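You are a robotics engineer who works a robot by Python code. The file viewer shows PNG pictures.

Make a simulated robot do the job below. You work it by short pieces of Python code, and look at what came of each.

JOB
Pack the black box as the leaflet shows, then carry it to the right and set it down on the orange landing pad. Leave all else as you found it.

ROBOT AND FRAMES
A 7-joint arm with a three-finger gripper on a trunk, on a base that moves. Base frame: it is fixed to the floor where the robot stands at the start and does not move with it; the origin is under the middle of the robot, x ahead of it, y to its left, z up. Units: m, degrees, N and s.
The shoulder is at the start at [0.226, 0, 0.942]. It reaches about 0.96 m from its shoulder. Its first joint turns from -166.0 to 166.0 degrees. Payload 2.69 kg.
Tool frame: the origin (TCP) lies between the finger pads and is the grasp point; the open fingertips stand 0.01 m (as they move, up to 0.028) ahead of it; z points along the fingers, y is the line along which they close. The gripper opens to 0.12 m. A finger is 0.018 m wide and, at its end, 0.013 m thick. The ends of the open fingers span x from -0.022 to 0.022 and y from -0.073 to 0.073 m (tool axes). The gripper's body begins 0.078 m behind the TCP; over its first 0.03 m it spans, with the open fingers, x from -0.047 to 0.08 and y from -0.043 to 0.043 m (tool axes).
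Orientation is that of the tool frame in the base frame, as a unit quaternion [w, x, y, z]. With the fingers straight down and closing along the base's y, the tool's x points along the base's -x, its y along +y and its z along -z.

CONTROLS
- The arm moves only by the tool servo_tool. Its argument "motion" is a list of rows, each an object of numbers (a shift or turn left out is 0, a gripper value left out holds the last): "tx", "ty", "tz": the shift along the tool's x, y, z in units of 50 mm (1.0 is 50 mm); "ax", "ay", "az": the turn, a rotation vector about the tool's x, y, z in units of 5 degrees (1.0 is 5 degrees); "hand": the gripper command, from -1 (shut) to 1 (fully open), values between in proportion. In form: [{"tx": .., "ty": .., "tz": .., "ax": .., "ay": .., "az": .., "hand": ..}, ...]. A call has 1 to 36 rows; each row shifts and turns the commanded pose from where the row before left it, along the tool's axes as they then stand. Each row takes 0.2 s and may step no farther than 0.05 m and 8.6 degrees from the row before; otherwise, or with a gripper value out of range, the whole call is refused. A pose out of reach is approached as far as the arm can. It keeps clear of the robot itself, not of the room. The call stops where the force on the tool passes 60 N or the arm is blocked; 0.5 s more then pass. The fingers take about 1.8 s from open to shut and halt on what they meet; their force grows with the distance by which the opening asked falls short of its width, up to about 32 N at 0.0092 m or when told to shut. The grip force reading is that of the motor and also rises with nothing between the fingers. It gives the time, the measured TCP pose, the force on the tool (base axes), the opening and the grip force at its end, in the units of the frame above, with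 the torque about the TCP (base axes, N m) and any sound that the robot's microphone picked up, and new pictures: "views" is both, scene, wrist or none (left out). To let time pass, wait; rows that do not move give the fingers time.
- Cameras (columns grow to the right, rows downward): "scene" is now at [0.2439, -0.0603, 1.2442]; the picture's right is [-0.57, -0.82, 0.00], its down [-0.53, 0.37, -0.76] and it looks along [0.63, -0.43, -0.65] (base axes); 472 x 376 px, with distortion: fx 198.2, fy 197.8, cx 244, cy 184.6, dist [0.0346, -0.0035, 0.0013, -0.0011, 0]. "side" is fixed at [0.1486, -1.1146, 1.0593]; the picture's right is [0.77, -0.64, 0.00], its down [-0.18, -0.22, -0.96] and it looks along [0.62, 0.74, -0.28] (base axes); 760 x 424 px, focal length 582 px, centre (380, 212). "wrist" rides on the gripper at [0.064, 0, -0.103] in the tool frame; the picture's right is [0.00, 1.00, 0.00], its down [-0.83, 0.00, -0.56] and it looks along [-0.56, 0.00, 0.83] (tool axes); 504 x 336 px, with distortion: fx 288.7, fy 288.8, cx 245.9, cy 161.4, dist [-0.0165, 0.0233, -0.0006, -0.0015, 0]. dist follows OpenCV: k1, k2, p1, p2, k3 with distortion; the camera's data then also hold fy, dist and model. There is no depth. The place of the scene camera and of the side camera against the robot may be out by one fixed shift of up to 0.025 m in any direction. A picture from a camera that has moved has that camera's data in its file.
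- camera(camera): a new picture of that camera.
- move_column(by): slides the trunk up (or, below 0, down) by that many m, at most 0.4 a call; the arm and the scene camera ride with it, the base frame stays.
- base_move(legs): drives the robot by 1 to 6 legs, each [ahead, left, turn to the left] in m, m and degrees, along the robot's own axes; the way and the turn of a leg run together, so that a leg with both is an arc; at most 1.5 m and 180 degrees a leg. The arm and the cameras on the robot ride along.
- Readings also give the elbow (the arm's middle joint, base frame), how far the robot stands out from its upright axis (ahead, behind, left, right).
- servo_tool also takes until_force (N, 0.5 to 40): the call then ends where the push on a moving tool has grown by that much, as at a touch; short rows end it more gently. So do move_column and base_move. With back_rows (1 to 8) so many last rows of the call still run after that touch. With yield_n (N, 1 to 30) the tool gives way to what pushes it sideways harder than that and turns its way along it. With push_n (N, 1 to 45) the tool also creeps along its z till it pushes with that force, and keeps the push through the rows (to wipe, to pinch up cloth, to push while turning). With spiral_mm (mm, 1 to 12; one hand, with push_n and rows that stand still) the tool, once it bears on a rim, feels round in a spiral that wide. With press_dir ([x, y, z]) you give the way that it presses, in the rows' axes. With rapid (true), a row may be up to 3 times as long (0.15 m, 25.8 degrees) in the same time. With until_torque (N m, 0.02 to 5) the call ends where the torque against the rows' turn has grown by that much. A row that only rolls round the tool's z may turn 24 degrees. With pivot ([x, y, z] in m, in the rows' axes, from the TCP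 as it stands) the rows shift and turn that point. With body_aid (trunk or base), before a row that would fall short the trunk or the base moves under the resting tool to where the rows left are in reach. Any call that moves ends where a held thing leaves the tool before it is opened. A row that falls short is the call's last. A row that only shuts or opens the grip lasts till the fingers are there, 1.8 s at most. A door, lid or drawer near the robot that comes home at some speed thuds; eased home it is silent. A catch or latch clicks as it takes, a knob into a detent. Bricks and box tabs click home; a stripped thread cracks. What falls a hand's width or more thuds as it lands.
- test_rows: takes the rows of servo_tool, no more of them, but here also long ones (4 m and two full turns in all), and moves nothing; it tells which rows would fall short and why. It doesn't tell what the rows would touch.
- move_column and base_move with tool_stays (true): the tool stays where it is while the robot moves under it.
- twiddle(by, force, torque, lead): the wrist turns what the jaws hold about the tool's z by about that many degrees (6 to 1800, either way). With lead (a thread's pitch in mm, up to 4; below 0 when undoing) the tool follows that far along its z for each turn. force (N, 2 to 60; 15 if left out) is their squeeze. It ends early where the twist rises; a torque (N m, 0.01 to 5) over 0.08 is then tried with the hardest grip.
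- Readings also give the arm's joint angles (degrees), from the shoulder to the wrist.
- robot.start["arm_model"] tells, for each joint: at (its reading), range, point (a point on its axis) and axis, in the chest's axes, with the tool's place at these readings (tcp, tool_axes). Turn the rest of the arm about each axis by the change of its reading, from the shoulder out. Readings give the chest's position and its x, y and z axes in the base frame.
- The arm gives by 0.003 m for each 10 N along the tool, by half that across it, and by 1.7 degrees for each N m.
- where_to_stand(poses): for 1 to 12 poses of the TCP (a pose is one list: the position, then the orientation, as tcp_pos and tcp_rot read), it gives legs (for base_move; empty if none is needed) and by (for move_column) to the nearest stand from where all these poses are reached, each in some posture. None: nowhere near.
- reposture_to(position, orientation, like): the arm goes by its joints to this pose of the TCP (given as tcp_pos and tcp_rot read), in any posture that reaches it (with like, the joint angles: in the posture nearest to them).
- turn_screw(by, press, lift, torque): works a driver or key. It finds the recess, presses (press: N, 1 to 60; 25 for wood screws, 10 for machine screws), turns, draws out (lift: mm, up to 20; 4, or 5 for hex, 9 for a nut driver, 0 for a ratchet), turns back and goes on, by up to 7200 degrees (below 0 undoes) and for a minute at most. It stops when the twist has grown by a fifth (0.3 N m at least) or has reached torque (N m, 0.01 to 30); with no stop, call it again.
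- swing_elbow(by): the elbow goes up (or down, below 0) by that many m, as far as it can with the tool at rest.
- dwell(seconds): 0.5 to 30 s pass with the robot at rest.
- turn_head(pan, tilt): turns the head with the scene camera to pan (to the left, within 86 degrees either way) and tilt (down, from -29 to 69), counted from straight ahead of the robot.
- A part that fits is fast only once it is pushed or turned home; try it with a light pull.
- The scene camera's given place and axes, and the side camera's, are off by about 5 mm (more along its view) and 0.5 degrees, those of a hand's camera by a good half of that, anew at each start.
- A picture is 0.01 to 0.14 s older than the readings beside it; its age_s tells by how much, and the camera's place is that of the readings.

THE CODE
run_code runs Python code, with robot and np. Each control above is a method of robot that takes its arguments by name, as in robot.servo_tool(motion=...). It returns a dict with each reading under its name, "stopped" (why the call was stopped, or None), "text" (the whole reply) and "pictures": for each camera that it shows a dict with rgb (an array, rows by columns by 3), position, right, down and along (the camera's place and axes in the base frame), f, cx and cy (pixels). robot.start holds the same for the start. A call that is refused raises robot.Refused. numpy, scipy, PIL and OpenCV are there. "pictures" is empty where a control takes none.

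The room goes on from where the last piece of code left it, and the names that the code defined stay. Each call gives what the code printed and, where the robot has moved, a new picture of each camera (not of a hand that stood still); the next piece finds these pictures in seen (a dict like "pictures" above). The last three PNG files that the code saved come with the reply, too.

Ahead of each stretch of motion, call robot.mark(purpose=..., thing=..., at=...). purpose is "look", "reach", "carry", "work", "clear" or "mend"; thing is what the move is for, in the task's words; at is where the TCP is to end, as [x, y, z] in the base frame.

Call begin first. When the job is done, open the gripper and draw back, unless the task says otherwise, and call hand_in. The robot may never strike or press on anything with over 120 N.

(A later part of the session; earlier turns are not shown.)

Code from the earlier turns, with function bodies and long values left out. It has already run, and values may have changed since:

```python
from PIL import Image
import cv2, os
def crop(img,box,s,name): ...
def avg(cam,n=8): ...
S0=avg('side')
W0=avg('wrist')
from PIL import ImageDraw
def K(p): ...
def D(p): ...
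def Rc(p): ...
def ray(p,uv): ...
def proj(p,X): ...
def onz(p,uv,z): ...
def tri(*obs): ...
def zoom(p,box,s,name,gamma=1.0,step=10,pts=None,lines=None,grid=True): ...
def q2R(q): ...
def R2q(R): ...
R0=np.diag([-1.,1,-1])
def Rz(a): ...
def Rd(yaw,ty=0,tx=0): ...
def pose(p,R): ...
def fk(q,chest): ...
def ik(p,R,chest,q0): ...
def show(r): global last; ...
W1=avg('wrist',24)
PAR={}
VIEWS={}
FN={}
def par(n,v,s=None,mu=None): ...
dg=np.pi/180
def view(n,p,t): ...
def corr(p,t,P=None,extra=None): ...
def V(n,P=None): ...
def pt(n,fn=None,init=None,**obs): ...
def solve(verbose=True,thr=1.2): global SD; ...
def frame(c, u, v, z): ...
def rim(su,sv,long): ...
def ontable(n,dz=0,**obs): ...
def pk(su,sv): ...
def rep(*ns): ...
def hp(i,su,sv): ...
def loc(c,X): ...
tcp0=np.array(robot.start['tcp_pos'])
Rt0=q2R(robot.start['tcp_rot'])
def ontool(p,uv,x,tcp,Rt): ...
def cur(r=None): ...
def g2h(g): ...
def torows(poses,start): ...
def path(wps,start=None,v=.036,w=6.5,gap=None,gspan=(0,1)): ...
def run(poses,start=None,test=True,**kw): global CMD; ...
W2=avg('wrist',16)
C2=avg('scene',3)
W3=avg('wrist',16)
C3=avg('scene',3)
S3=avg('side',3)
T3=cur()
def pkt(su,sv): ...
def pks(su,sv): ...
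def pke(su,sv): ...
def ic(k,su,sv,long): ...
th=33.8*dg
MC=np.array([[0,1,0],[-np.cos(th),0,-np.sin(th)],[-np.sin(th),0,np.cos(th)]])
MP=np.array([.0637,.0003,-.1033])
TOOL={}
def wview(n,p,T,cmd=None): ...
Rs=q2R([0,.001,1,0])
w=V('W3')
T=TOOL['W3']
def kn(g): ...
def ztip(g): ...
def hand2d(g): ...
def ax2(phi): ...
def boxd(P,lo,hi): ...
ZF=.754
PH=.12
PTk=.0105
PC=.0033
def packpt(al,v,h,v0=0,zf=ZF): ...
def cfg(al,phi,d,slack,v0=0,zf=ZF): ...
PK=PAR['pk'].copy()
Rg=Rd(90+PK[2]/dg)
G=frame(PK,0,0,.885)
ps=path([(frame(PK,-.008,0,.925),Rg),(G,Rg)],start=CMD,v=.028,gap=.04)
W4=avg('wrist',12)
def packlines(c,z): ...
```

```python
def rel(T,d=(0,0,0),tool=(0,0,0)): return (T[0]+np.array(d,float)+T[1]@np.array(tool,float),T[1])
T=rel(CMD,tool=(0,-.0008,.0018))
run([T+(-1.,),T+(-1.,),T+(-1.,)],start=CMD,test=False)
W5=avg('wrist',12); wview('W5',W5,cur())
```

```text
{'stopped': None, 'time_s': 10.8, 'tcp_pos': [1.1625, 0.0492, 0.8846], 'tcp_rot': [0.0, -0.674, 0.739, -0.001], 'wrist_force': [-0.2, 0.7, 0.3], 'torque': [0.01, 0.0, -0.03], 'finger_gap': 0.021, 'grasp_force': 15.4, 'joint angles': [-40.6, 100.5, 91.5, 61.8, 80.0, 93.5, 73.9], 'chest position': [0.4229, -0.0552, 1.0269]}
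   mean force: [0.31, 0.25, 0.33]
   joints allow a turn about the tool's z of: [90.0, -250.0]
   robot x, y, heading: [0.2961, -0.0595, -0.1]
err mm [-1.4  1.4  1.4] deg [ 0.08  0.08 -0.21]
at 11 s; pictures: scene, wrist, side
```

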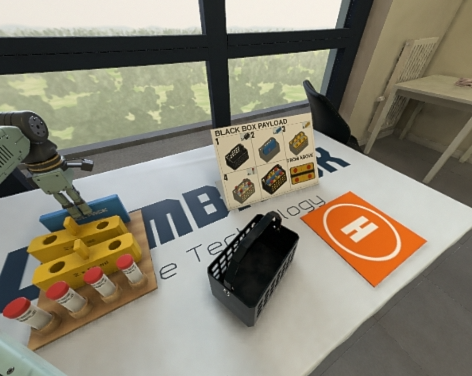

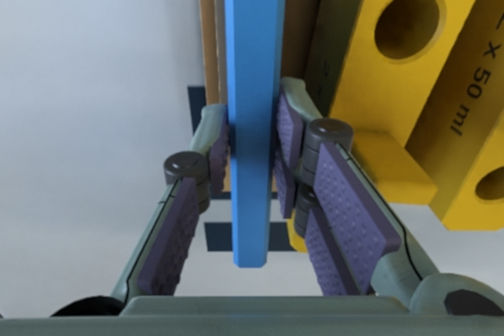

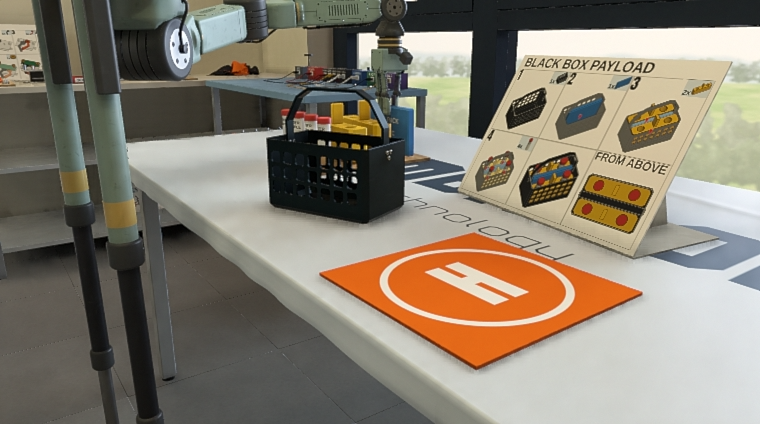

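```python
B=PAR['box'].copy(); byaw=B[2]/dg
def bpose(u,vz,phi,dyaw=0): return (frame(B,u,vz[0],vz[1]),Rd(90+B[2]/dg+dyaw,0,-phi))
AL=14.5
t2=cfg(AL,AL,.021,0)[0]; pre=bpose(0,t2-ax2(AL)[1]*.147,AL); print(t2,pre[0])
robot.mark(purpose='carry',thing='cool pack',at=bpose(0,t2,AL)[0].tolist())
p0,Rg=CMD
ps=[CMD+(-1.,)]+path([(p0+[0,0,.035],Rg),([1.125,-.05,1.025],Rd(88,0,-2)),([.95,-.18,1.04],Rd(100,0,-9)),pre],start=CMD,v=.034)
run(ps,start=CMD)
W6=avg('wrist',16); wview('W6',W6,cur()); C6=avg('scene',3); S6=avg('side',3)
def boxlines(B=None):
    B=PAR['box'] if B is None else B
    a,b,c,z=PAR['bdim']; h=PAR['hd']
    L=[[frame(B,u,v,z) for u,v in [(a-c,b),(a,b-c),(a,-b+c),(a-c,-b),(-a+c,-b),(-a,-b+c),(-a,b-c),(-a+c,b),(a-c,b)]]]
    pr=[(h[5],z),(h[5],h[6]),(h[3],h[4]),(h[1],h[2])]; pr=pr+[(-u,zz) for u,zz in pr[::-1]]
    for s in (1,-1): L.append([frame(B,u,s*h[0],zz) for u,zz in pr])
    return L
zoom(V('W6'),(0,0,504,336),3,'a.png',step=20,lines=boxlines(),gamma=.7)
```

```text
[0.0318 0.8779] [ 0.8113 -0.2654  1.0202]
20 rows: every row is in reach
{'stopped': 'stopped in row 16: the held thing left the tool; the commanded pose is now the measured one', 'time_s': 14.4, 'tcp_pos': [0.9072, -0.2039, 1.0418], 'tcp_rot': [0.07, 0.776, -0.624, -0.057], 'wrist_force': [0.2, -0.2, -0.1], 'torque': [-0.01, 0.0, -0.01], 'finger_gap': 0.0, 'grasp_force': 24.8, 'joint angles': [-39.1, 115.7, 72.8, 101.1, 50.5, 101.7, 6.9], 'chest position': [0.4222, -0.0553, 1.0268]}
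   joints allow a turn about the tool's z of: [170.0, -180.0]
   robot x, y, heading: [0.2955, -0.0544, -0.2]
   heard: thud
   stopped in row 16: the held thing left the tool; the commanded pose is now the measured one
err mm [95.9 61.5 21.6] deg [ 4.14 -1.31  5.66]
at 15 s; pictures: scene, wrist, side, a.png
```

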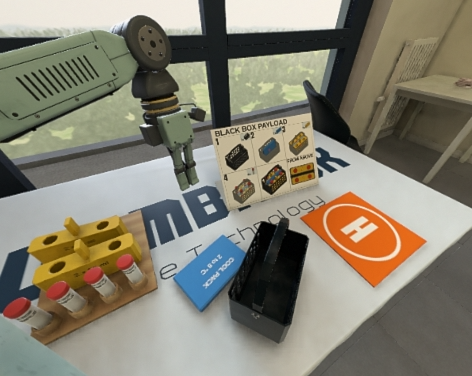

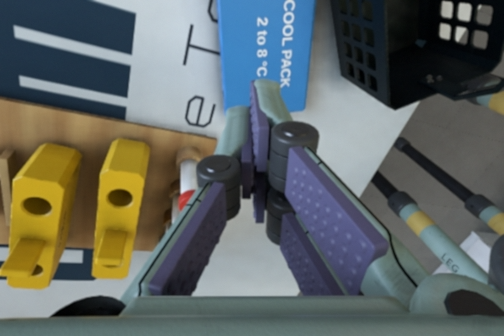

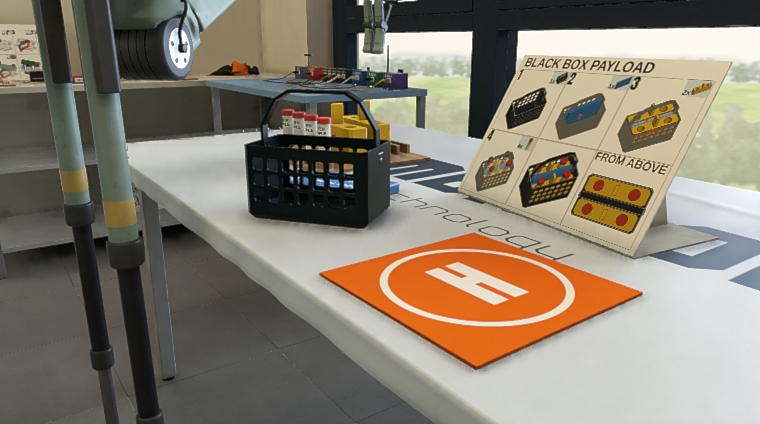

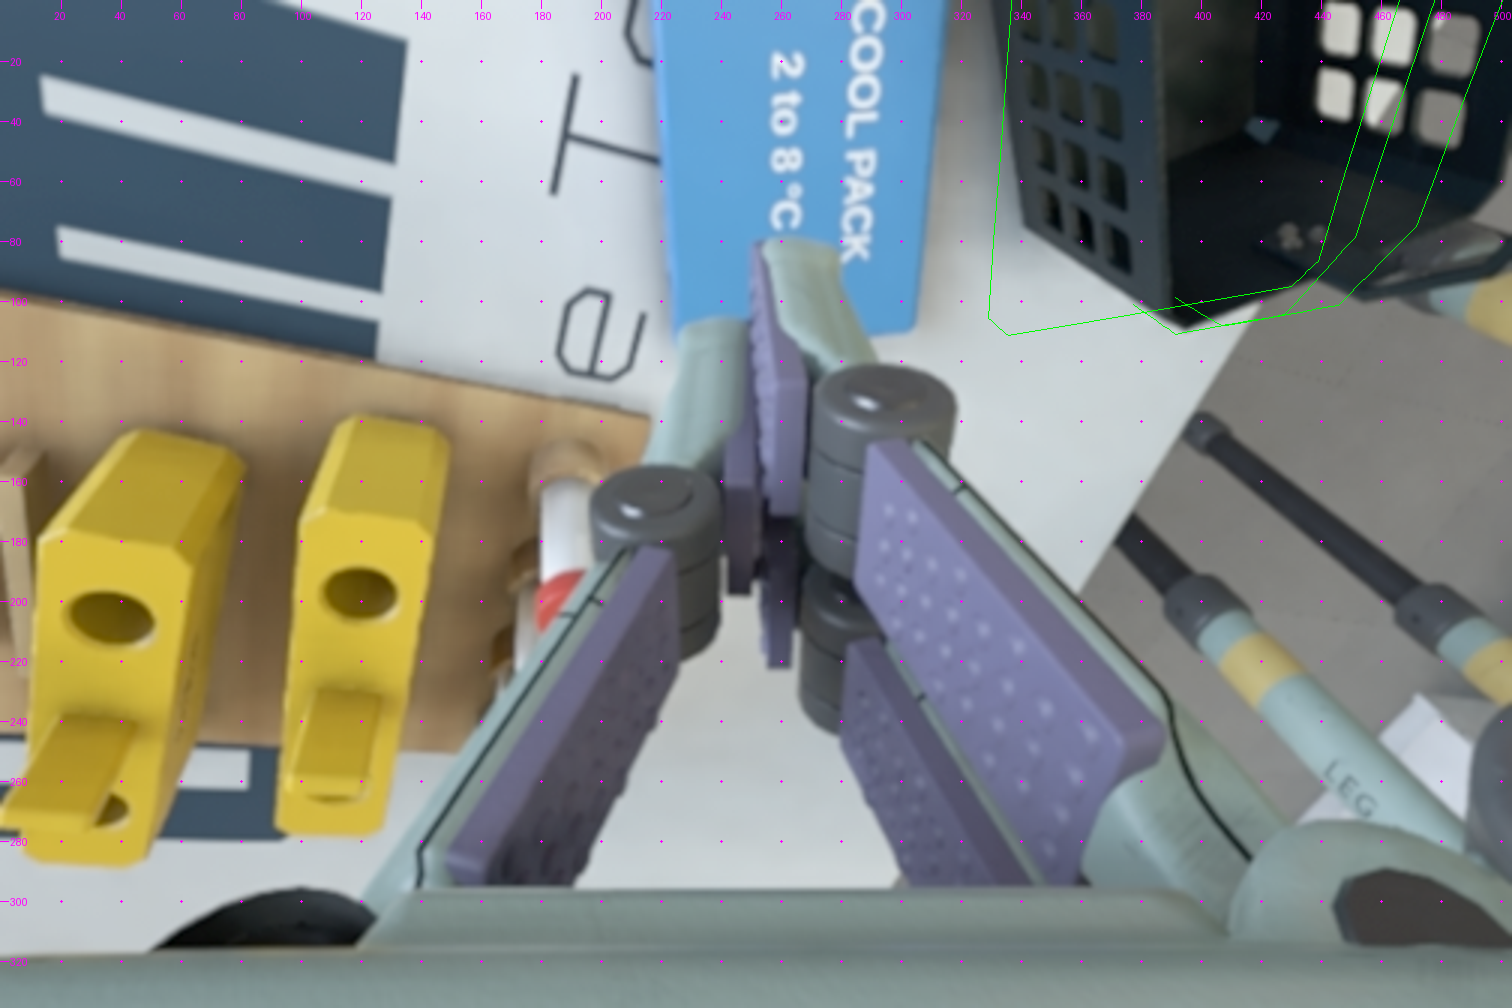

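```python
view('C6',C6,'scene'); view('C3',C3,'scene')
zoom(C6,(160,205,320,355),8,'a.png',gamma=.6)
zoom(S6,(235,80,440,240),7,'b.png',gamma=.6)
d=np.abs(C6['rgb'].astype(int)-C2['rgb'].astype(int)).astype(np.uint8)
im=np.concatenate([C2['rgb'][190:360,:170],C6['rgb'][190:360,:170],d[190:360,:170]],1)
Image.fromarray(im).resize((1530,510),Image.BICUBIC).save('c.png')
w=V('W6')
print(proj(w,[FN[n](PAR) for n in ['hAR','hBR','tabA','tabB','Tj','Tl','Tr','ee','brdNR','cap4']]))
```

```text
[[120.4409 197.0249]
 [ 36.9329 205.3653]
 [108.8125 260.6094]
 [ 15.1969 272.333 ]
 [188.0667  43.9269]
 [184.3026  64.0607]
 [192.0096  23.1749]
 [214.807  103.1112]
 [217.1432 138.3223]
 [193.2722 205.0758]]
at 15 s; pictures: a.png, b.png, c.png
```

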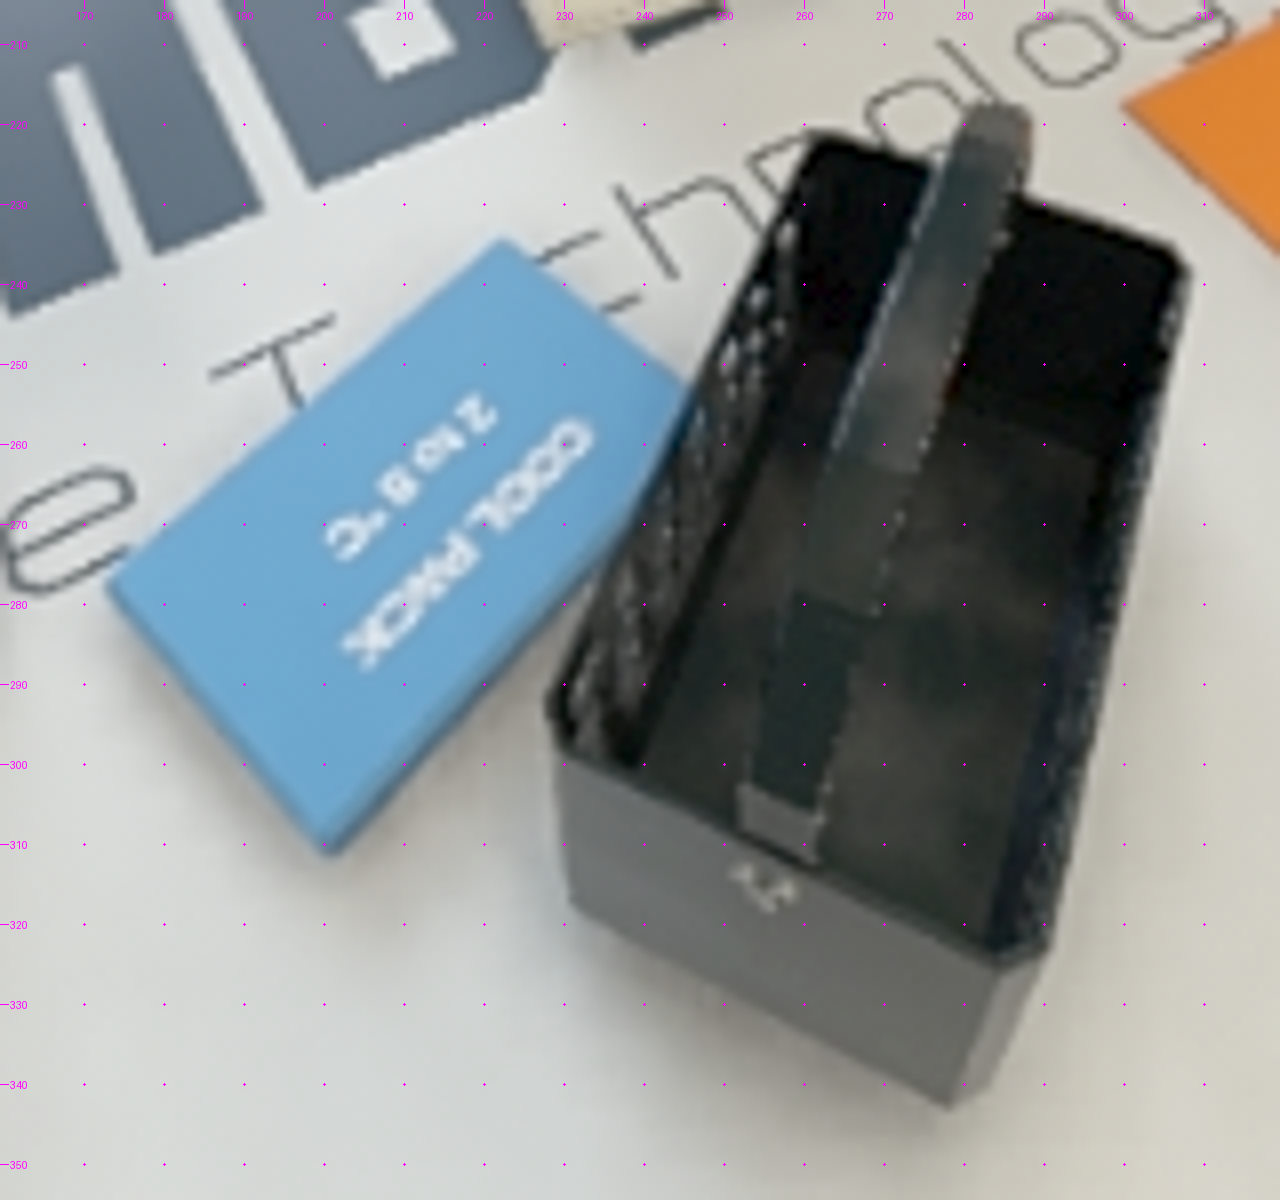

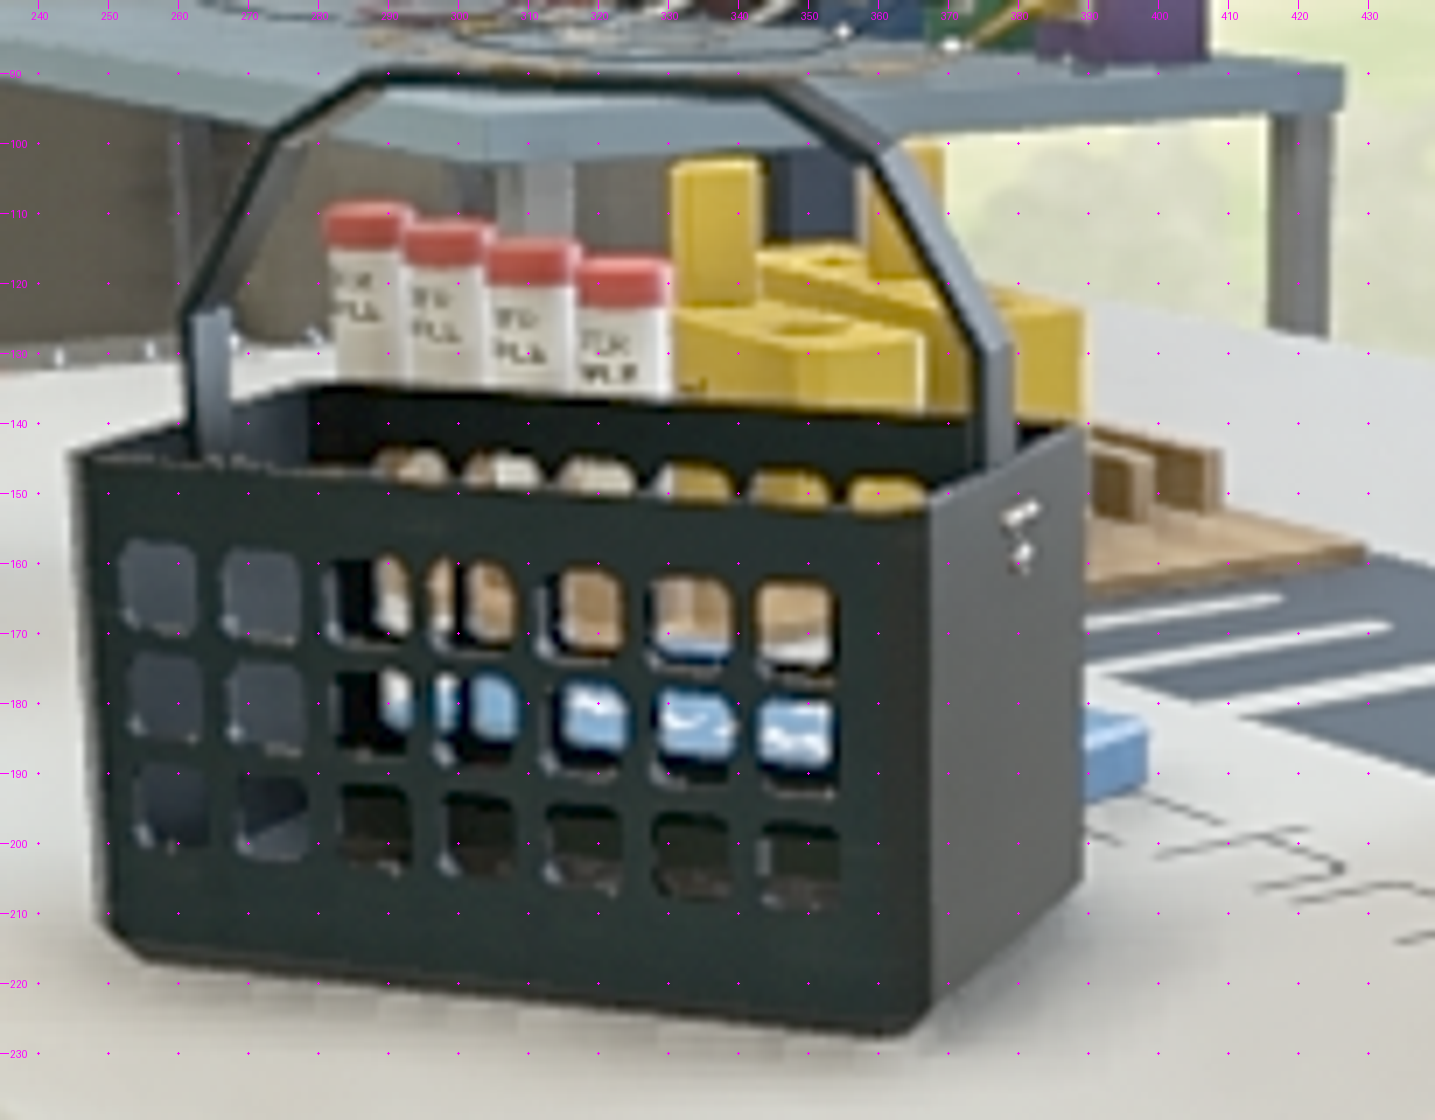

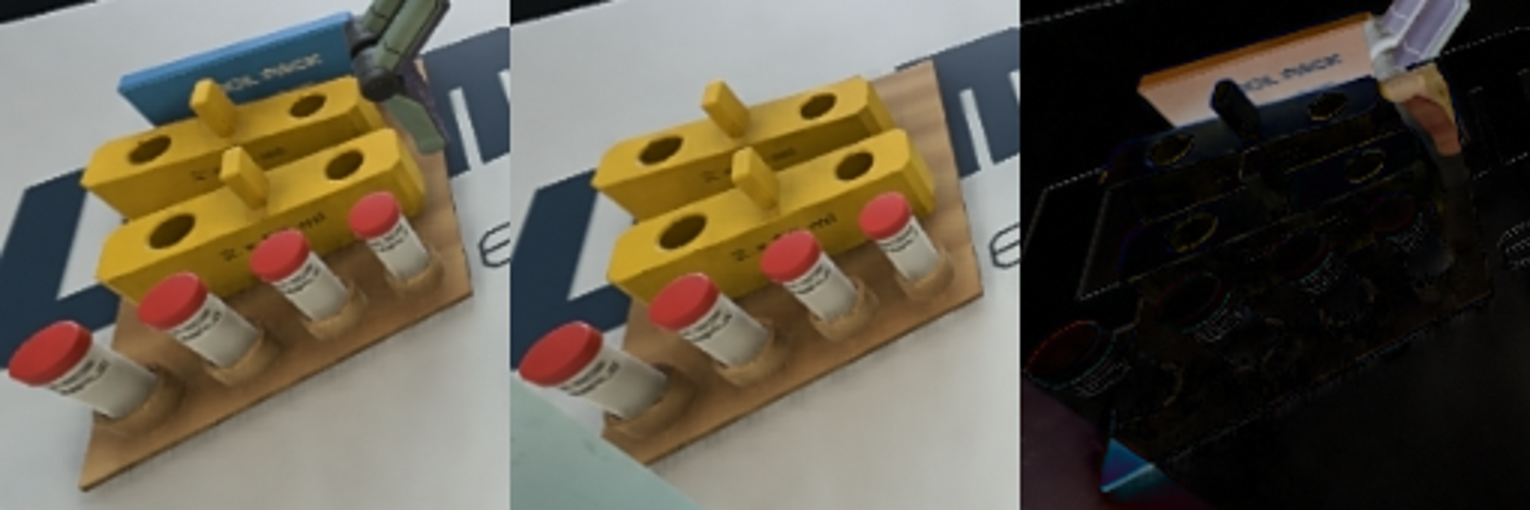

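```python
pt('Tj',W6=(188.3,44.3),C6=(193.7,248));pt('Tl',W6=(184,64.3),C6=(185.7,251.8));pt('Tr',W6=(191.8,23.7),C6=(201.3,244.2));pt('ee',W6=(214.5,103.3),C6=(175.7,273.2))
pt('hAR',W6=(119.8,197.8));pt('hBR',W6=(37.2,206.2));pt('m1',C6=(192.7,230.8),W6=(135.5,13));pt('m2',C6=(178.7,236.6),W6=(131.7,54.3));pt('m3',C6=(174.7,238.3),W6=(130.3,65.3));pt('m4',C6=(160.5,244.3),W6=(127,97.3));pt('b1',C6=(198.5,228.2));pt('padFL',C6=(299.5,217.5))
par('box2',[.71,-.28,35*dg],[.1,.1,.3])
def rim2(key,su,sv,long):
    def f(P):
        a,b,c,z=P['bdim']; return frame(P[key],su*(a-c*long),sv*(b-c*(1-long)),z)
    return f
def hp2(key,i,su,sv): return lambda P:frame(P[key],su*P['hd'][1+2*i],sv*P['hd'][0],P['hd'][2+2*i])
pt('2FLl',rim2('box2',1,1,1),C6=(227.5,291.7),W6=(389,104.5,1));pt('2FLe',rim2('box2',1,1,0),C6=(228.7,298.3),W6=(394.5,109.5))
pt('2NLe',rim2('box2',1,-1,0),C6=(285.3,326,1),S=(244.3,144,1));pt('2NLl',rim2('box2',1,-1,1),C6=(290.5,323,1))
pt('2NRl',rim2('box2',-1,-1,1),C6=(308.3,238.3));pt('2NRe',rim2('box2',-1,-1,0),C6=(305.7,234.8),S=(367.3,151.8))
pt('2FRe',rim2('box2',-1,1,0),C6=(263,221,1),S=(389,140));pt('2FRl',rim2('box2',-1,1,1),C6=(260,222,1))
pt('2h0Ln',hp2('box2',0,1,-1),S=(286.5,89.3),C6=(274,263.3,1));pt('2h0Rn',hp2('box2',0,-1,-1),S=(343.5,90.8,1))
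pt('2h1Ln',hp2('box2',1,1,-1),S=(272.7,98.5),C6=(269,282,1));pt('2h2Ln',hp2('box2',2,1,-1),S=(260.3,124),C6=(262,306.5,1));pt('2h2Lf',hp2('box2',2,1,1),C6=(251.7,302,1))
solve()
rep('cam_wrist','v_W6','v_C6','zt','box2','bdim','hd','pdim','idim','brdNR','brdFR')
w=V('W6');c=V('C6');s=V('S'); zt=PAR['zt'][0]
zoom(w,(205,0,335,125),8,'a.png')
def edge(p,A,B_,n=20,rad=3,ch=None,pol=0):
    """edge points near the picture segment A-B"""
    img=p['rgb'].astype(np.float32); A=np.array(A,float);B_=np.array(B_,float); d=(B_-A)/np.linalg.norm(B_-A); nn=np.array([-d[1],d[0]]); out=[]
    ts=np.arange(-rad,rad+.01,.1)
    for q in np.linspace(A,B_,n):
        g=0
        for o in (-1,0,1):
            def sm(off):
                Q=(q+o*d+(ts+off)[:,None]*nn).astype(np.float32); return cv2.remap(img,Q[:,0][None],Q[:,1][None],cv2.INTER_CUBIC)[0]
            g=g+sm(.7)-sm(-.7)
        m=np.linalg.norm(g,axis=1) if ch is None else (np.abs(g@np.array(ch)) if pol==0 else pol*(g@np.array(ch)))
        out.append(q+ts[m.argmax()]*nn)
    return np.array(out)
zz=zt+.021-.0033
e1=np.array([onz(w,q,zz) for q in edge(w,(218.3,25),(223.5,105))]); e2=np.array([onz(w,q,zz) for q in edge(w,(316.3,5),(305.5,102))])
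d=np.linalg.svd(np.r_[e1-e1.mean(0),e2-e2.mean(0)])[2][0]; d*=np.sign(d[1]); n=np.array([d[1],-d[0],0]); print('yaw',np.degrees(np.arctan2(n[1],n[0])),'width',(e1.mean(0)-e2.mean(0))@n, w['position'])
print([onz(c,uv,zz) for uv in [(172.5,277.5),(222.3,233.8),(200.3,310.7)]],[onz(w,uv,zz) for uv in [(224,116),(305,110)]],onz(s,(398.5,184),zz))
```

```text
W1 rms 0.45 [('h0Lf', [np.float64(1.2), np.float64(1.6)]), ('A_FLe', [np.float64(1.6), np.float64(-1.4)])]
W0 rms 0.35 []
S rms 0.36 []
C1 rms 0.29 []
C0 rms 0.47 [('thumb', [np.float64(-1.1), np.float64(-2.2)])]
W2 rms 0.44 [('psFL', [np.float64(-1.6), np.float64(-0.5)]), ('B_NRl', [np.float64(1.3), np.float64(0.1)])]
W3 rms 0.34 []
W6 rms 0.43 [('2FLl', [np.float64(-1.2), np.float64(1.4)])]
C6 rms 0.44 [('2h1Ln', [np.float64(-1.4), np.float64(-0.3)])]
cam_wrist [-0.0038  0.0007 -0.002   0.002  -0.0065  0.0001] +- [0.0003 0.0006 0.0009 0.0015 0.0013 0.0014]
v_W6 [ 0.0001 -0.0001 -0.0001 -0.0001 -0.     -0.0003] +- [0.0004 0.0004 0.0004 0.0008 0.0008 0.0008]
v_C6 [-0.0001  0.0001  0.0002 -0.     -0.     -0.    ] +- [0.0006 0.0006 0.0007 0.0012 0.0012 0.0013]
zt [0.7507] +- [0.0012]
box2 [ 0.7019 -0.301   0.5551] +- [0.0007 0.0007 0.0041]
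bdim [0.1076 0.0655 0.0083 0.875 ] +- [0.0003 0.0002 0.0002 0.001 ]
hd [0.0087 0.0509 0.9612 0.078  0.9456 0.1039 0.9016] +- [0.0003 0.0005 0.001  0.0006 0.001  0.0006 0.0011]
pdim [0.0945 0.0106 0.8793] +- [0.0005 0.0002 0.0014]
idim [0.06   0.8444 0.8939] +- [0.0003 0.0011 0.0012]
brdNR [ 0.8677 -0.055   0.7575] +- [0.0012 0.0007 0.0019]
brdFR [ 1.1863 -0.0849  0.758 ] +- [0.0016 0.0011 0.002 ]
yaw 14.719035354962925 width 0.11984045576553622 [ 0.9429 -0.2623  1.145 ]
[array([ 0.8623, -0.0967,  0.7684]), array([ 0.908 , -0.2772,  0.7684]), array([ 0.7466, -0.1248,  0.7684])] [array([ 0.8661, -0.0985,  0.7684]), array([ 0.7472, -0.1244,  0.7684])] [ 0.9009 -0.283   0.7684]
at 15 s; pictures: a.png
```

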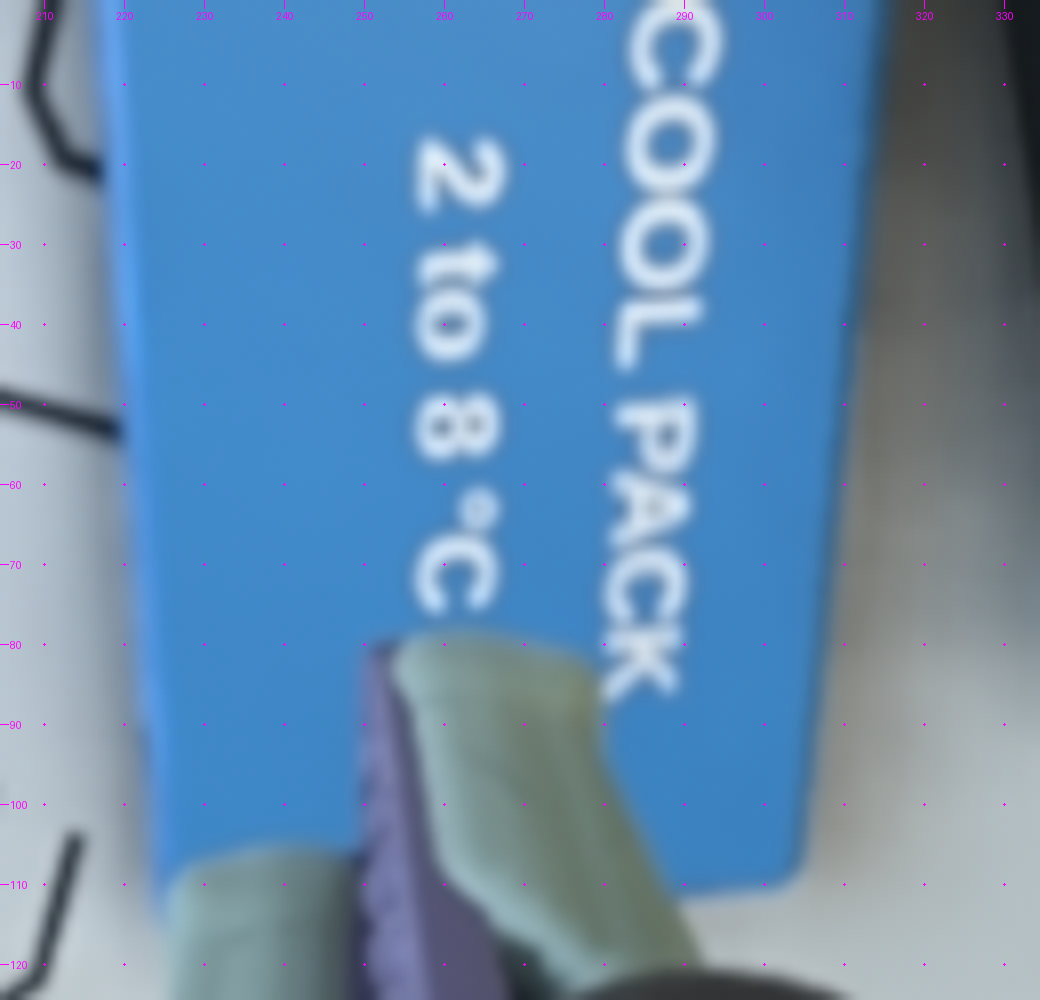

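```python
def topview(p,x0,x1,y0,y1,z,s=2000):
    xs=np.arange(x1,x0,-1/s); ys=np.arange(y1,y0,-1/s); X,Y=np.meshgrid(xs,ys,indexing='ij')
    P=np.c_[X.ravel(),Y.ravel(),np.full(X.size,z)]
    Xc=(P-p['position'])@Rc(p).T; x=Xc[:,0]/Xc[:,2]; y=Xc[:,1]/Xc[:,2]; k=D(p); r2=x*x+y*y; f=1+k[0]*r2+k[1]*r2*r2
    u=(x*f+2*k[2]*x*y+k[3]*(r2+2*x*x))*p['f']+p['cx']; v=(y*f+k[2]*(r2+2*y*y)+2*k[3]*x*y)*p.get('fy',p['f'])+p['cy']
    u[Xc[:,2]<=0]=-10
    return cv2.remap(p['rgb'],u.reshape(X.shape).astype(np.float32),v.reshape(X.shape).astype(np.float32),cv2.INTER_CUBIC)
ims=[]
for n in ('C0','C1','C2','W0','S'):
    im=Image.fromarray(topview(V(n),.47,.61,-.4,.4,.7507,1800)); d=ImageDraw.Draw(im)
    for x in np.arange(.48,.61,.02):
        d.text((2,(.61-x)*1800-5),'%.2f'%x,fill=(255,0,255))
        for y in np.arange(-.3,.4,.1):
            a,b=(.4-y)*1800,(.61-x)*1800; d.line([a-5,b,a+5,b],fill=(255,0,255))
    for y in np.arange(-.3,.4,.1): d.text(((.4-y)*1800,2),'%.1f'%y,fill=(255,0,255))
    d.text((50,2),n,fill=(255,0,0)); ims.append(np.array(im))
Image.fromarray(np.concatenate(ims)).save('a.png')
zoom(S0,(90,125,340,330),5,'b.png',step=20)
```

```text
at 15 s; pictures: a.png, b.png
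```

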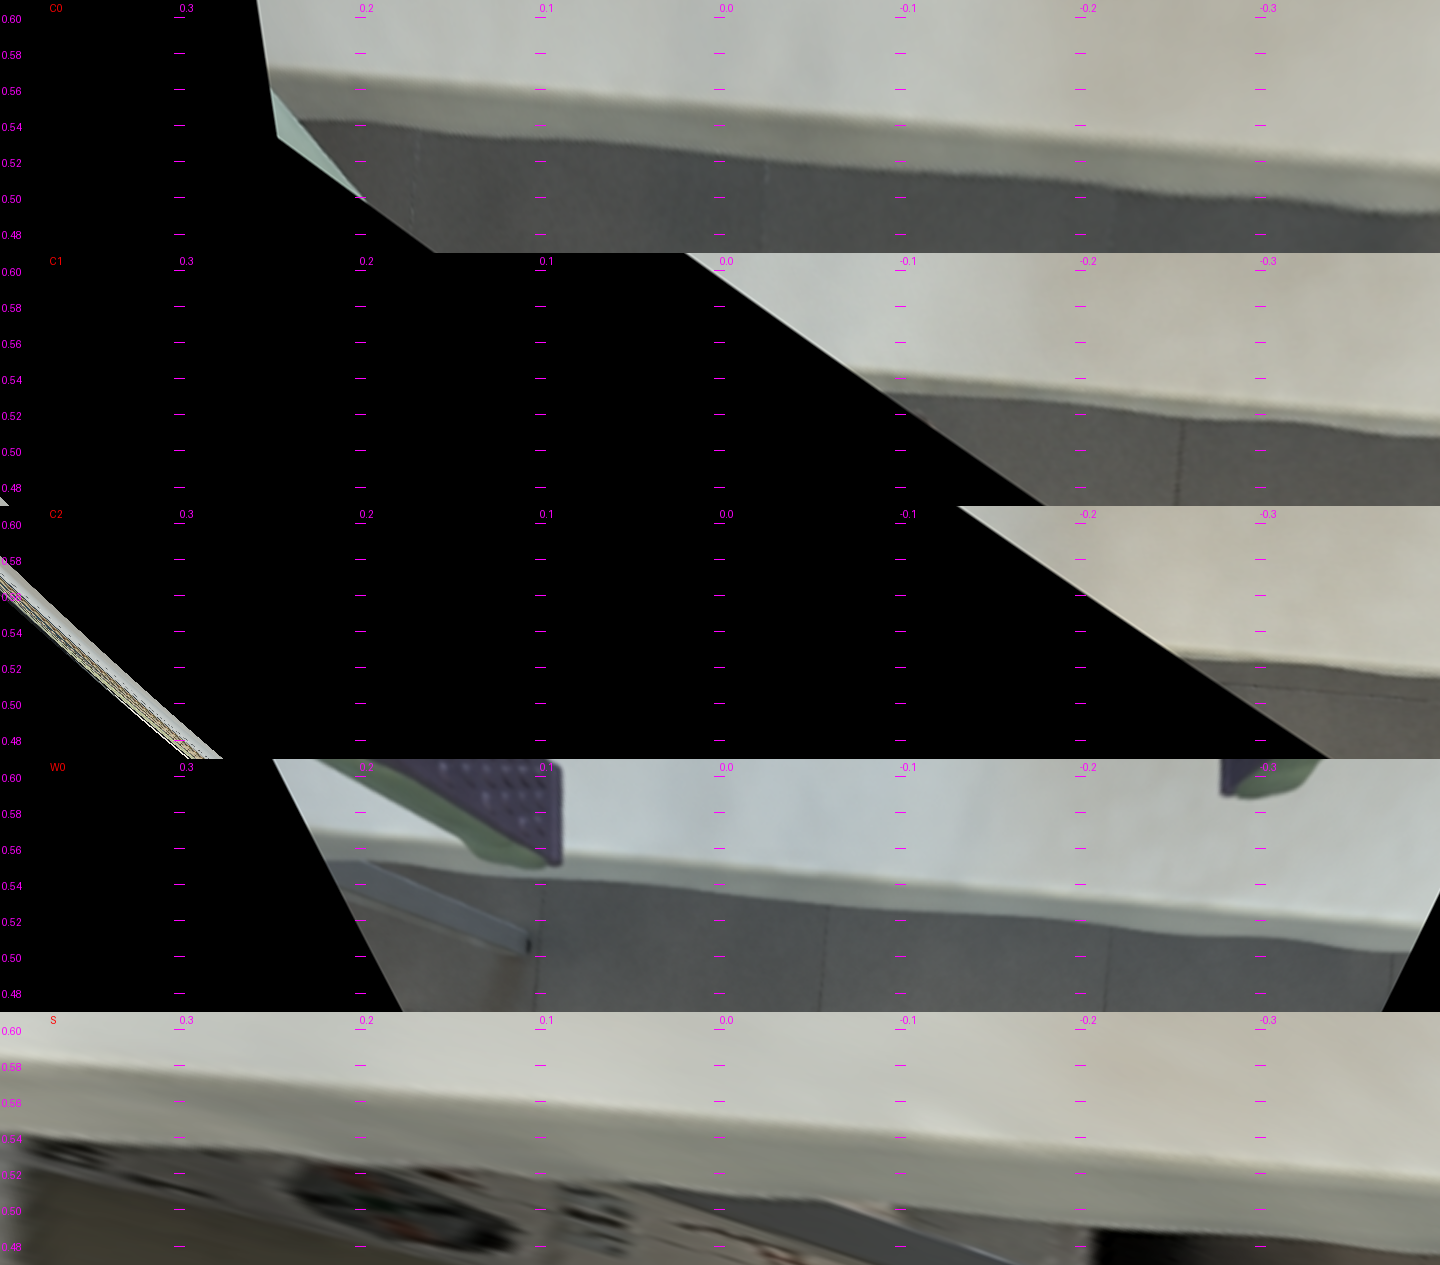

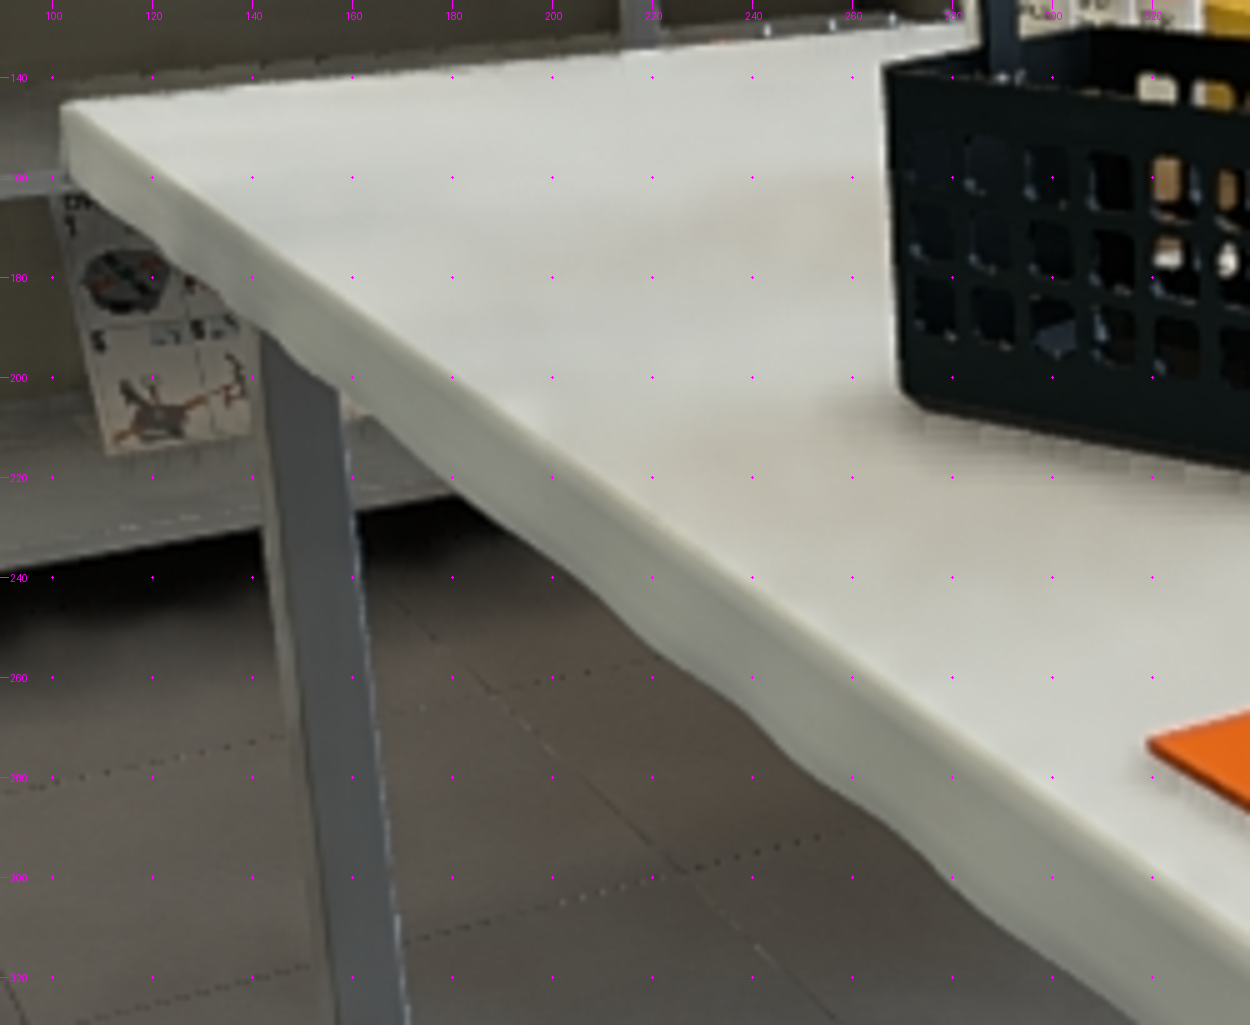

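```python
def xedge(y): return .550+.083*y
TY=-4.75
PF=np.array([.829,-.2035,14.7*dg])
st=cur()
for y in (.1,.2,.28,.35,.45):
    c=np.array([xedge(y)+.022,y,TY*dg])
    W=[(frame(PF,-.05,.033,.765),Rd(-18),None),(frame(c,-.05,.033,.765),Rd(-38),None),(frame(c,-.05,.033,.85),Rd(-38),None),(frame(c,0,-.06,.85),Rd(85,0,30),None),(frame(c,0,-.105,.762),Rd(90+TY,0,88),None),(frame(c,0,-.055,.762),Rd(90+TY,0,90),None),(frame(c,0,0,.85),Rd(90+TY,0,45),None),(frame(c,0,.07,.87),Rd(90+TY,0,0),None)]
    print(y,robot.test_rows(motion=torows(W,st))['text'])
    print(robot.where_to_stand(poses=[pose(p,R) for p,R,_ in W[1:]])['text'])
    q=np.array(last['joint angles']); ch=np.array(last['chest position'])
    for p,R,_ in W:
        q,e=ik(p,R,ch,q); print('   ',q.round(0),round(e,2),fk(q,ch)[2][3],fk(q,ch)[2][5])
```

```text
0.1 would fall short: row 2, 3, 4, 5, 6, 7, 8 (row 2: joint 4 at its end (1 is at the shoulder); short by 0.255 m and 12.0 degrees; the last pose is in reach with the trunk moved by -0.15 m; with body_aid the robot looks for a place from which the rows are in reach)
legs: [[-0.225, -0.075, 0.0]]
by: -0.1
    [-33.  97.  98. 124.  89.  80. 108.] 0.0 [0.8412 0.1109 1.0651] [ 0.8736 -0.2435  1.0004]
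    [-108.   73.   94.  147.   90.  110.  172.] 11.77 [0.4503 0.2826 0.9197] [0.7489 0.0901 0.9875]
    [-109.   79.   67.  147.   64.  115.  172.] 10.63 [0.4388 0.2919 0.9692] [0.7184 0.1127 1.1124]
    [-164.   53.   57.  147.   64.  115.  110.] 8.01 [0.2441 0.0552 0.8237] [0.44   0.1954 1.0934]
    [-164.    6.   35.  124.   59.  115.  134.] 17.77 [ 0.4659 -0.018   0.6715] [0.2854 0.2243 0.8704]
    [-164.    2.   40.  127.   62.  115.  134.] 16.78 [ 0.4909 -0.0228  0.6679] [0.3246 0.2295 0.8667]
    [-164.   36.   57.  147.   67.  115.  113.] 7.48 [0.3139 0.0351 0.7452] [0.4269 0.1988 1.0473]
    [-117.   77.   65.  147.   70.  115.   62.] 4.89 [0.3921 0.276  0.9621] [0.6889 0.1397 1.1177]
0.2 would fall short: row 2, 3, 4, 5, 6, 7, 8 (row 2: joint 4 at its end (1 is at the shoulder); short by 0.31 m and 13.0 degrees; another posture of the arm reaches the last pose; with body_aid the robot looks for a place from which the rows are in reach)
legs: [[-0.225, -0.075, 0.0]]
by: 0.0
    [-33.  97.  98. 124.  89.  80. 108.] 0.0 [0.8412 0.1109 1.0651] [ 0.8736 -0.2435  1.0004]
    [-101.  124.  129.  147.  102.   48.  172.] 9.81 [0.4902 0.2551 1.2097] [0.6917 0.1363 0.9338]
    [-113.   81.   69.  147.   71.  115.  172.] 9.57 [0.4122 0.2866 0.9841] [0.7105 0.1237 1.1078]
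    [-164.   49.   61.  142.   78.  115.  120.] 2.31 [0.2593 0.0521 0.8028] [0.4309 0.2293 1.0673]
    [-164.   13.   45.  107.   68.  115.  152.] 9.88 [ 0.4303 -0.0029  0.6809] [0.2792 0.302  0.8035]
    [-164.    6.   47.  111.   70.  115.  151.] 8.71 [ 0.4679 -0.0129  0.6717] [0.3218 0.2943 0.7949]
    [-164.   31.   59.  144.   80.  115.  121.] 0.79 [0.3367 0.0295 0.7281] [0.4278 0.219  1.0225]
    [-127.   75.   68.  143.   81.  115.   80.] 0.0 [0.3365 0.245  0.9483] [0.6584 0.1942 1.1054]
0.28 would fall short: row 2, 3, 4, 5, 6, 7, 8 (row 2: joint 4 at its end (1 is at the shoulder); short by 0.358 m and 14.0 degrees; another posture of the arm reaches the last pose; with body_aid the robot looks for a place from which the rows are in reach)
legs: [[-0.225, 0.0, 0.0]]
by: 0.0
    [-33.  97.  98. 124.  89.  80. 108.] 0.0 [0.8412 0.1109 1.0651] [ 0.8736 -0.2435  1.0004]
    [-110.  124.  130.  147.  115.   46.  172.] 10.06 [0.4387 0.2456 1.2094] [0.6547 0.1624 0.9314]
    [-116.   83.   72.  147.   78.  115.  172.] 12.95 [0.3962 0.282  0.9924] [0.7072 0.1309 1.0987]
    [-164.   59.   68.  130.   80.  104.  129.] 0.0 [0.2287 0.0629 0.8515] [0.4182 0.2952 1.0539]
    [-164.   18.   49.   98.   68.  115.  160.] 2.68 [0.402  0.0069 0.6914] [0.2645 0.3305 0.7763]
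    [-164.   10.   49.  103.   72.  115.  158.] 1.48 [ 0.4468 -0.0058  0.6765] [0.31   0.3169 0.766 ]
    [-151.   34.   52.  131.   87.  114.  127.] 0.0 [0.3448 0.0761 0.7403] [0.4294 0.2938 1.0164]
    [-127.   76.   69.  130.   88.  115.   93.] 0.0 [0.3386 0.2472 0.9519] [0.665  0.2742 1.1054]
0.35 would fall short: row 2, 3, 4, 5, 6, 7, 8 (row 2: joint 4 at its end (1 is at the shoulder); short by 0.399 m and 14.0 degrees; another posture of the arm reaches the last pose; with body_aid the robot looks for a place from which the rows are in reach)
legs: [[-0.15, -0.075, 0.0]]
by: 0.0
    [-33.  97.  98. 124.  89.  80. 108.] 0.0 [0.8412 0.1109 1.0651] [ 0.8736 -0.2435  1.0004]
    [-115.  124.  131.  144.  123.   44.  172.] 12.3 [0.4144 0.2381 1.2089] [0.6357 0.1887 0.9271]
    [-120.  124.  109.  147.  105.   61.  172.] 16.46 [0.4007 0.2264 1.2185] [0.681  0.1639 0.9986]
    [-162.  105.   95.  118.   53.   62.  150.] 0.0 [0.2014 0.0867 1.1149] [0.424  0.3652 1.0539]
    [-164.   30.   61.   88.   62.  105.  168.] 0.0 [0.3422 0.0285 0.7244] [0.262  0.3782 0.7702]
    [-164.   25.   63.   93.   64.  102.  166.] 0.0 [0.3701 0.0213 0.7077] [0.3116 0.3741 0.762 ]
    [-151.   50.   62.  119.   83.   99.  133.] 0.0 [0.2879 0.1093 0.8058] [0.4352 0.3638 1.0164]
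    [-124.   77.   69.  118.   92.  115.  104.] 0.0 [0.3527 0.2566 0.9573] [0.6708 0.3442 1.1054]
0.45 would fall short: row 2, 3, 4, 5, 6, 7, 8 (row 2: joint 4 at its end (1 is at the shoulder); short by 0.441 m and 12.0 degrees; another posture of the arm reaches the last pose; with body_aid the robot looks for a place from which the rows are in reach)
legs: [[-0.075, 0.0, 0.0], [0.0, 0.0, 15.0]]
by: 0.0
    [-33.  97.  98. 124.  89.  80. 108.] 0.0 [0.8412 0.1109 1.0651] [ 0.8736 -0.2435  1.0004]
    [-109.  124.  145.  127.  133.   25.  172.] 15.27 [0.4409 0.2494 1.204 ] [0.6118 0.2912 0.888 ]
    [-122.  124.  120.  139.  122.   48.  172.] 19.94 [0.3849 0.2225 1.2133] [0.6471 0.2314 0.9643]
    [-148.  100.   95.   97.   54.   68.  154.] 0.0 [0.2392 0.1614 1.0883] [0.4323 0.4652 1.0539]
    [-130.   36.   26.   66.   74.  111.  172.] 0.0 [0.3818 0.1345 0.7528] [0.2703 0.4782 0.7702]
    [-128.   31.   27.   72.   73.  107.  170.] 0.0 [0.4043 0.1233 0.7352] [0.3199 0.4741 0.762 ]
    [-125.   46.   36.   98.   97.  111.  141.] 0.0 [0.3787 0.184  0.7966] [0.4435 0.4638 1.0164]
    [-116.   77.   66.   97.  101.  115.  119.] 0.0 [0.394  0.2762 0.9594] [0.6791 0.4442 1.1054]
at 15 s; pictures: scene, wrist, side
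```

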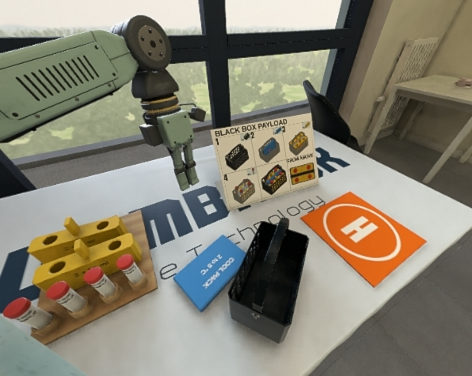

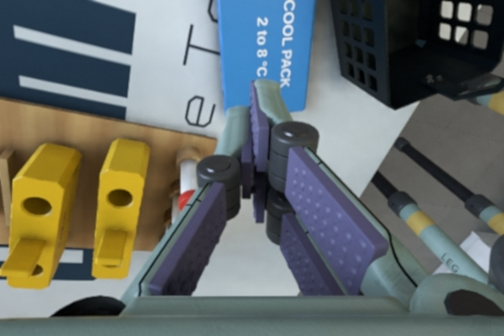

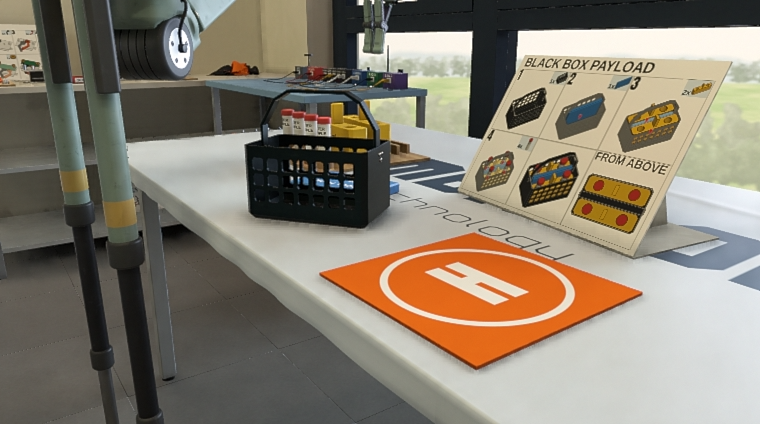

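```python
PF=np.array([.829,-.2035,14.7*dg])
w=V('W6'); e3=np.array([onz(w,q,zz) for q in edge(w,(293,111),(301,110.3),5)])
l1=np.mean([loc(PF,x) for x in e1],0); l2=np.mean([loc(PF,x) for x in e2],0); l3=np.mean([loc(PF,x) for x in e3],0); print(l1,l2,l3)
PF[:2]=frame(PF,l3[0]-.095,(l1[1]+l2[1])/2,0)[:2]; print(PF)
GP=.11
def pushpose(c,z=.769,back=0):
    c1=frame(c,0,.06+back,z); c2=frame(c,-.095-back,.003,z); c1=c1+frame(c,-back,0,0)-frame(c,0,0,0); c2=c2+frame(c,0,back,0)-frame(c,0,0,0)
    t1=np.array([-.009,-GP/2,0]); t2=np.array([-.022,GP/2,0])
    a=(c2-c1); b=R0@(t2-t1); yaw=np.degrees(np.arctan2(a[1],a[0])-np.arctan2(b[1],b[0])); R=Rd(yaw)
    return (c1+c2)/2-R@(t1+t2)/2,R
YE=.03
CE=np.array([xedge(YE)+.020,YE,TY*dg]); CM=np.array([.752,-.06,6*dg])
print(pushpose(PF),pushpose(CE))
def plan_test(bx,by):
    off=np.array([.2957-bx,-.056-by,0])
    W=[pushpose(PF,.95,.008),pushpose(PF,.769,.008),pushpose(CM),pushpose(CE),pushpose(CE,.85),(frame(CE,0,-.06,.86),Rd(105,0,35)),(frame(CE,0,-.11,.81),Rd(88,0,70)),(frame(CE,0,-.11,.762),Rd(90+TY,0,88)),(frame(CE,0,-.055,.762),Rd(90+TY,0,90)),(frame(CE,0,0,.85),Rd(90+TY,0,45)),(frame(CE,0,.07,.87),Rd(90+TY,0,0))]
    return robot.test_rows(motion=torows([(p+off,R,None) for p,R in W],cur()))['text'][:220]
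for bx,by in [(.05,-.056),(0,-.056),(-.03,-.056),(.03,.03),(0,0),(.05,.1)]:
    print(bx,by,plan_test(bx,by))
```

```text
[0.0219 0.061  0.7684] [ 0.0176 -0.0589  0.7684] [ 0.0973 -0.0466  0.7684]
[ 0.8294 -0.201   0.2566]
(array([ 0.8872, -0.2415,  0.769 ]), array([[ 0.9862, -0.1655,  0.    ],
       [-0.1655, -0.9862,  0.    ],
       [ 0.    ,  0.    , -1.    ]])) (array([ 0.6135, -0.0275,  0.769 ]), array([[ 0.8748, -0.4844,  0.    ],
       [-0.4844, -0.8748,  0.    ],
       [ 0.    ,  0.    , -1.    ]]))
0.05 -0.056 would fall short: row 6, 7, 8, 9, 10, 11 (row 6: joint 4 at its end (1 is at the shoulder); short by 0.082 m and 40.0 degrees; another posture of the arm reaches the last pose; with body_aid the robot looks for a place f
0 -0.056 would fall short: row 6, 7, 8, 9, 10, 11 (row 6: joint 4 at its end (1 is at the shoulder); short by 0.057 m and 28.0 degrees; another posture of the arm reaches the last pose; with body_aid the robot looks for a place f
-0.03 -0.056 would fall short: row 1, 2, 6, 7, 8, 9, 10, 11 (row 1: the arm is stretched; short by 0.024 m and 5.0 degrees; another posture of the arm reaches the last pose; with body_aid the robot looks for a place from which the ro
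0.03 0.03 would fall short: row 6, 7, 8, 9, 10, 11 (row 6: joint 4 at its end (1 is at the shoulder); short by 0.068 m and 33.0 degrees; another posture of the arm reaches the last pose; with body_aid the robot looks for a place f
0 0 would fall short: row 1, 6, 7, 8, 9, 10, 11 (row 1: the arm is stretched; short by 0.009 m and 2.0 degrees; another posture of the arm reaches the last pose; with body_aid the robot looks for a place from which the rows 
0.05 0.1 would fall short: row 1, 6, 7, 8, 9, 10, 11 (row 1: the arm is stretched; short by 0.006 m and 1.0 degrees; another posture of the arm reaches the last pose; with body_aid the robot looks for a place from which the rows
at 15 s; pictures: scene, wrist, side
```

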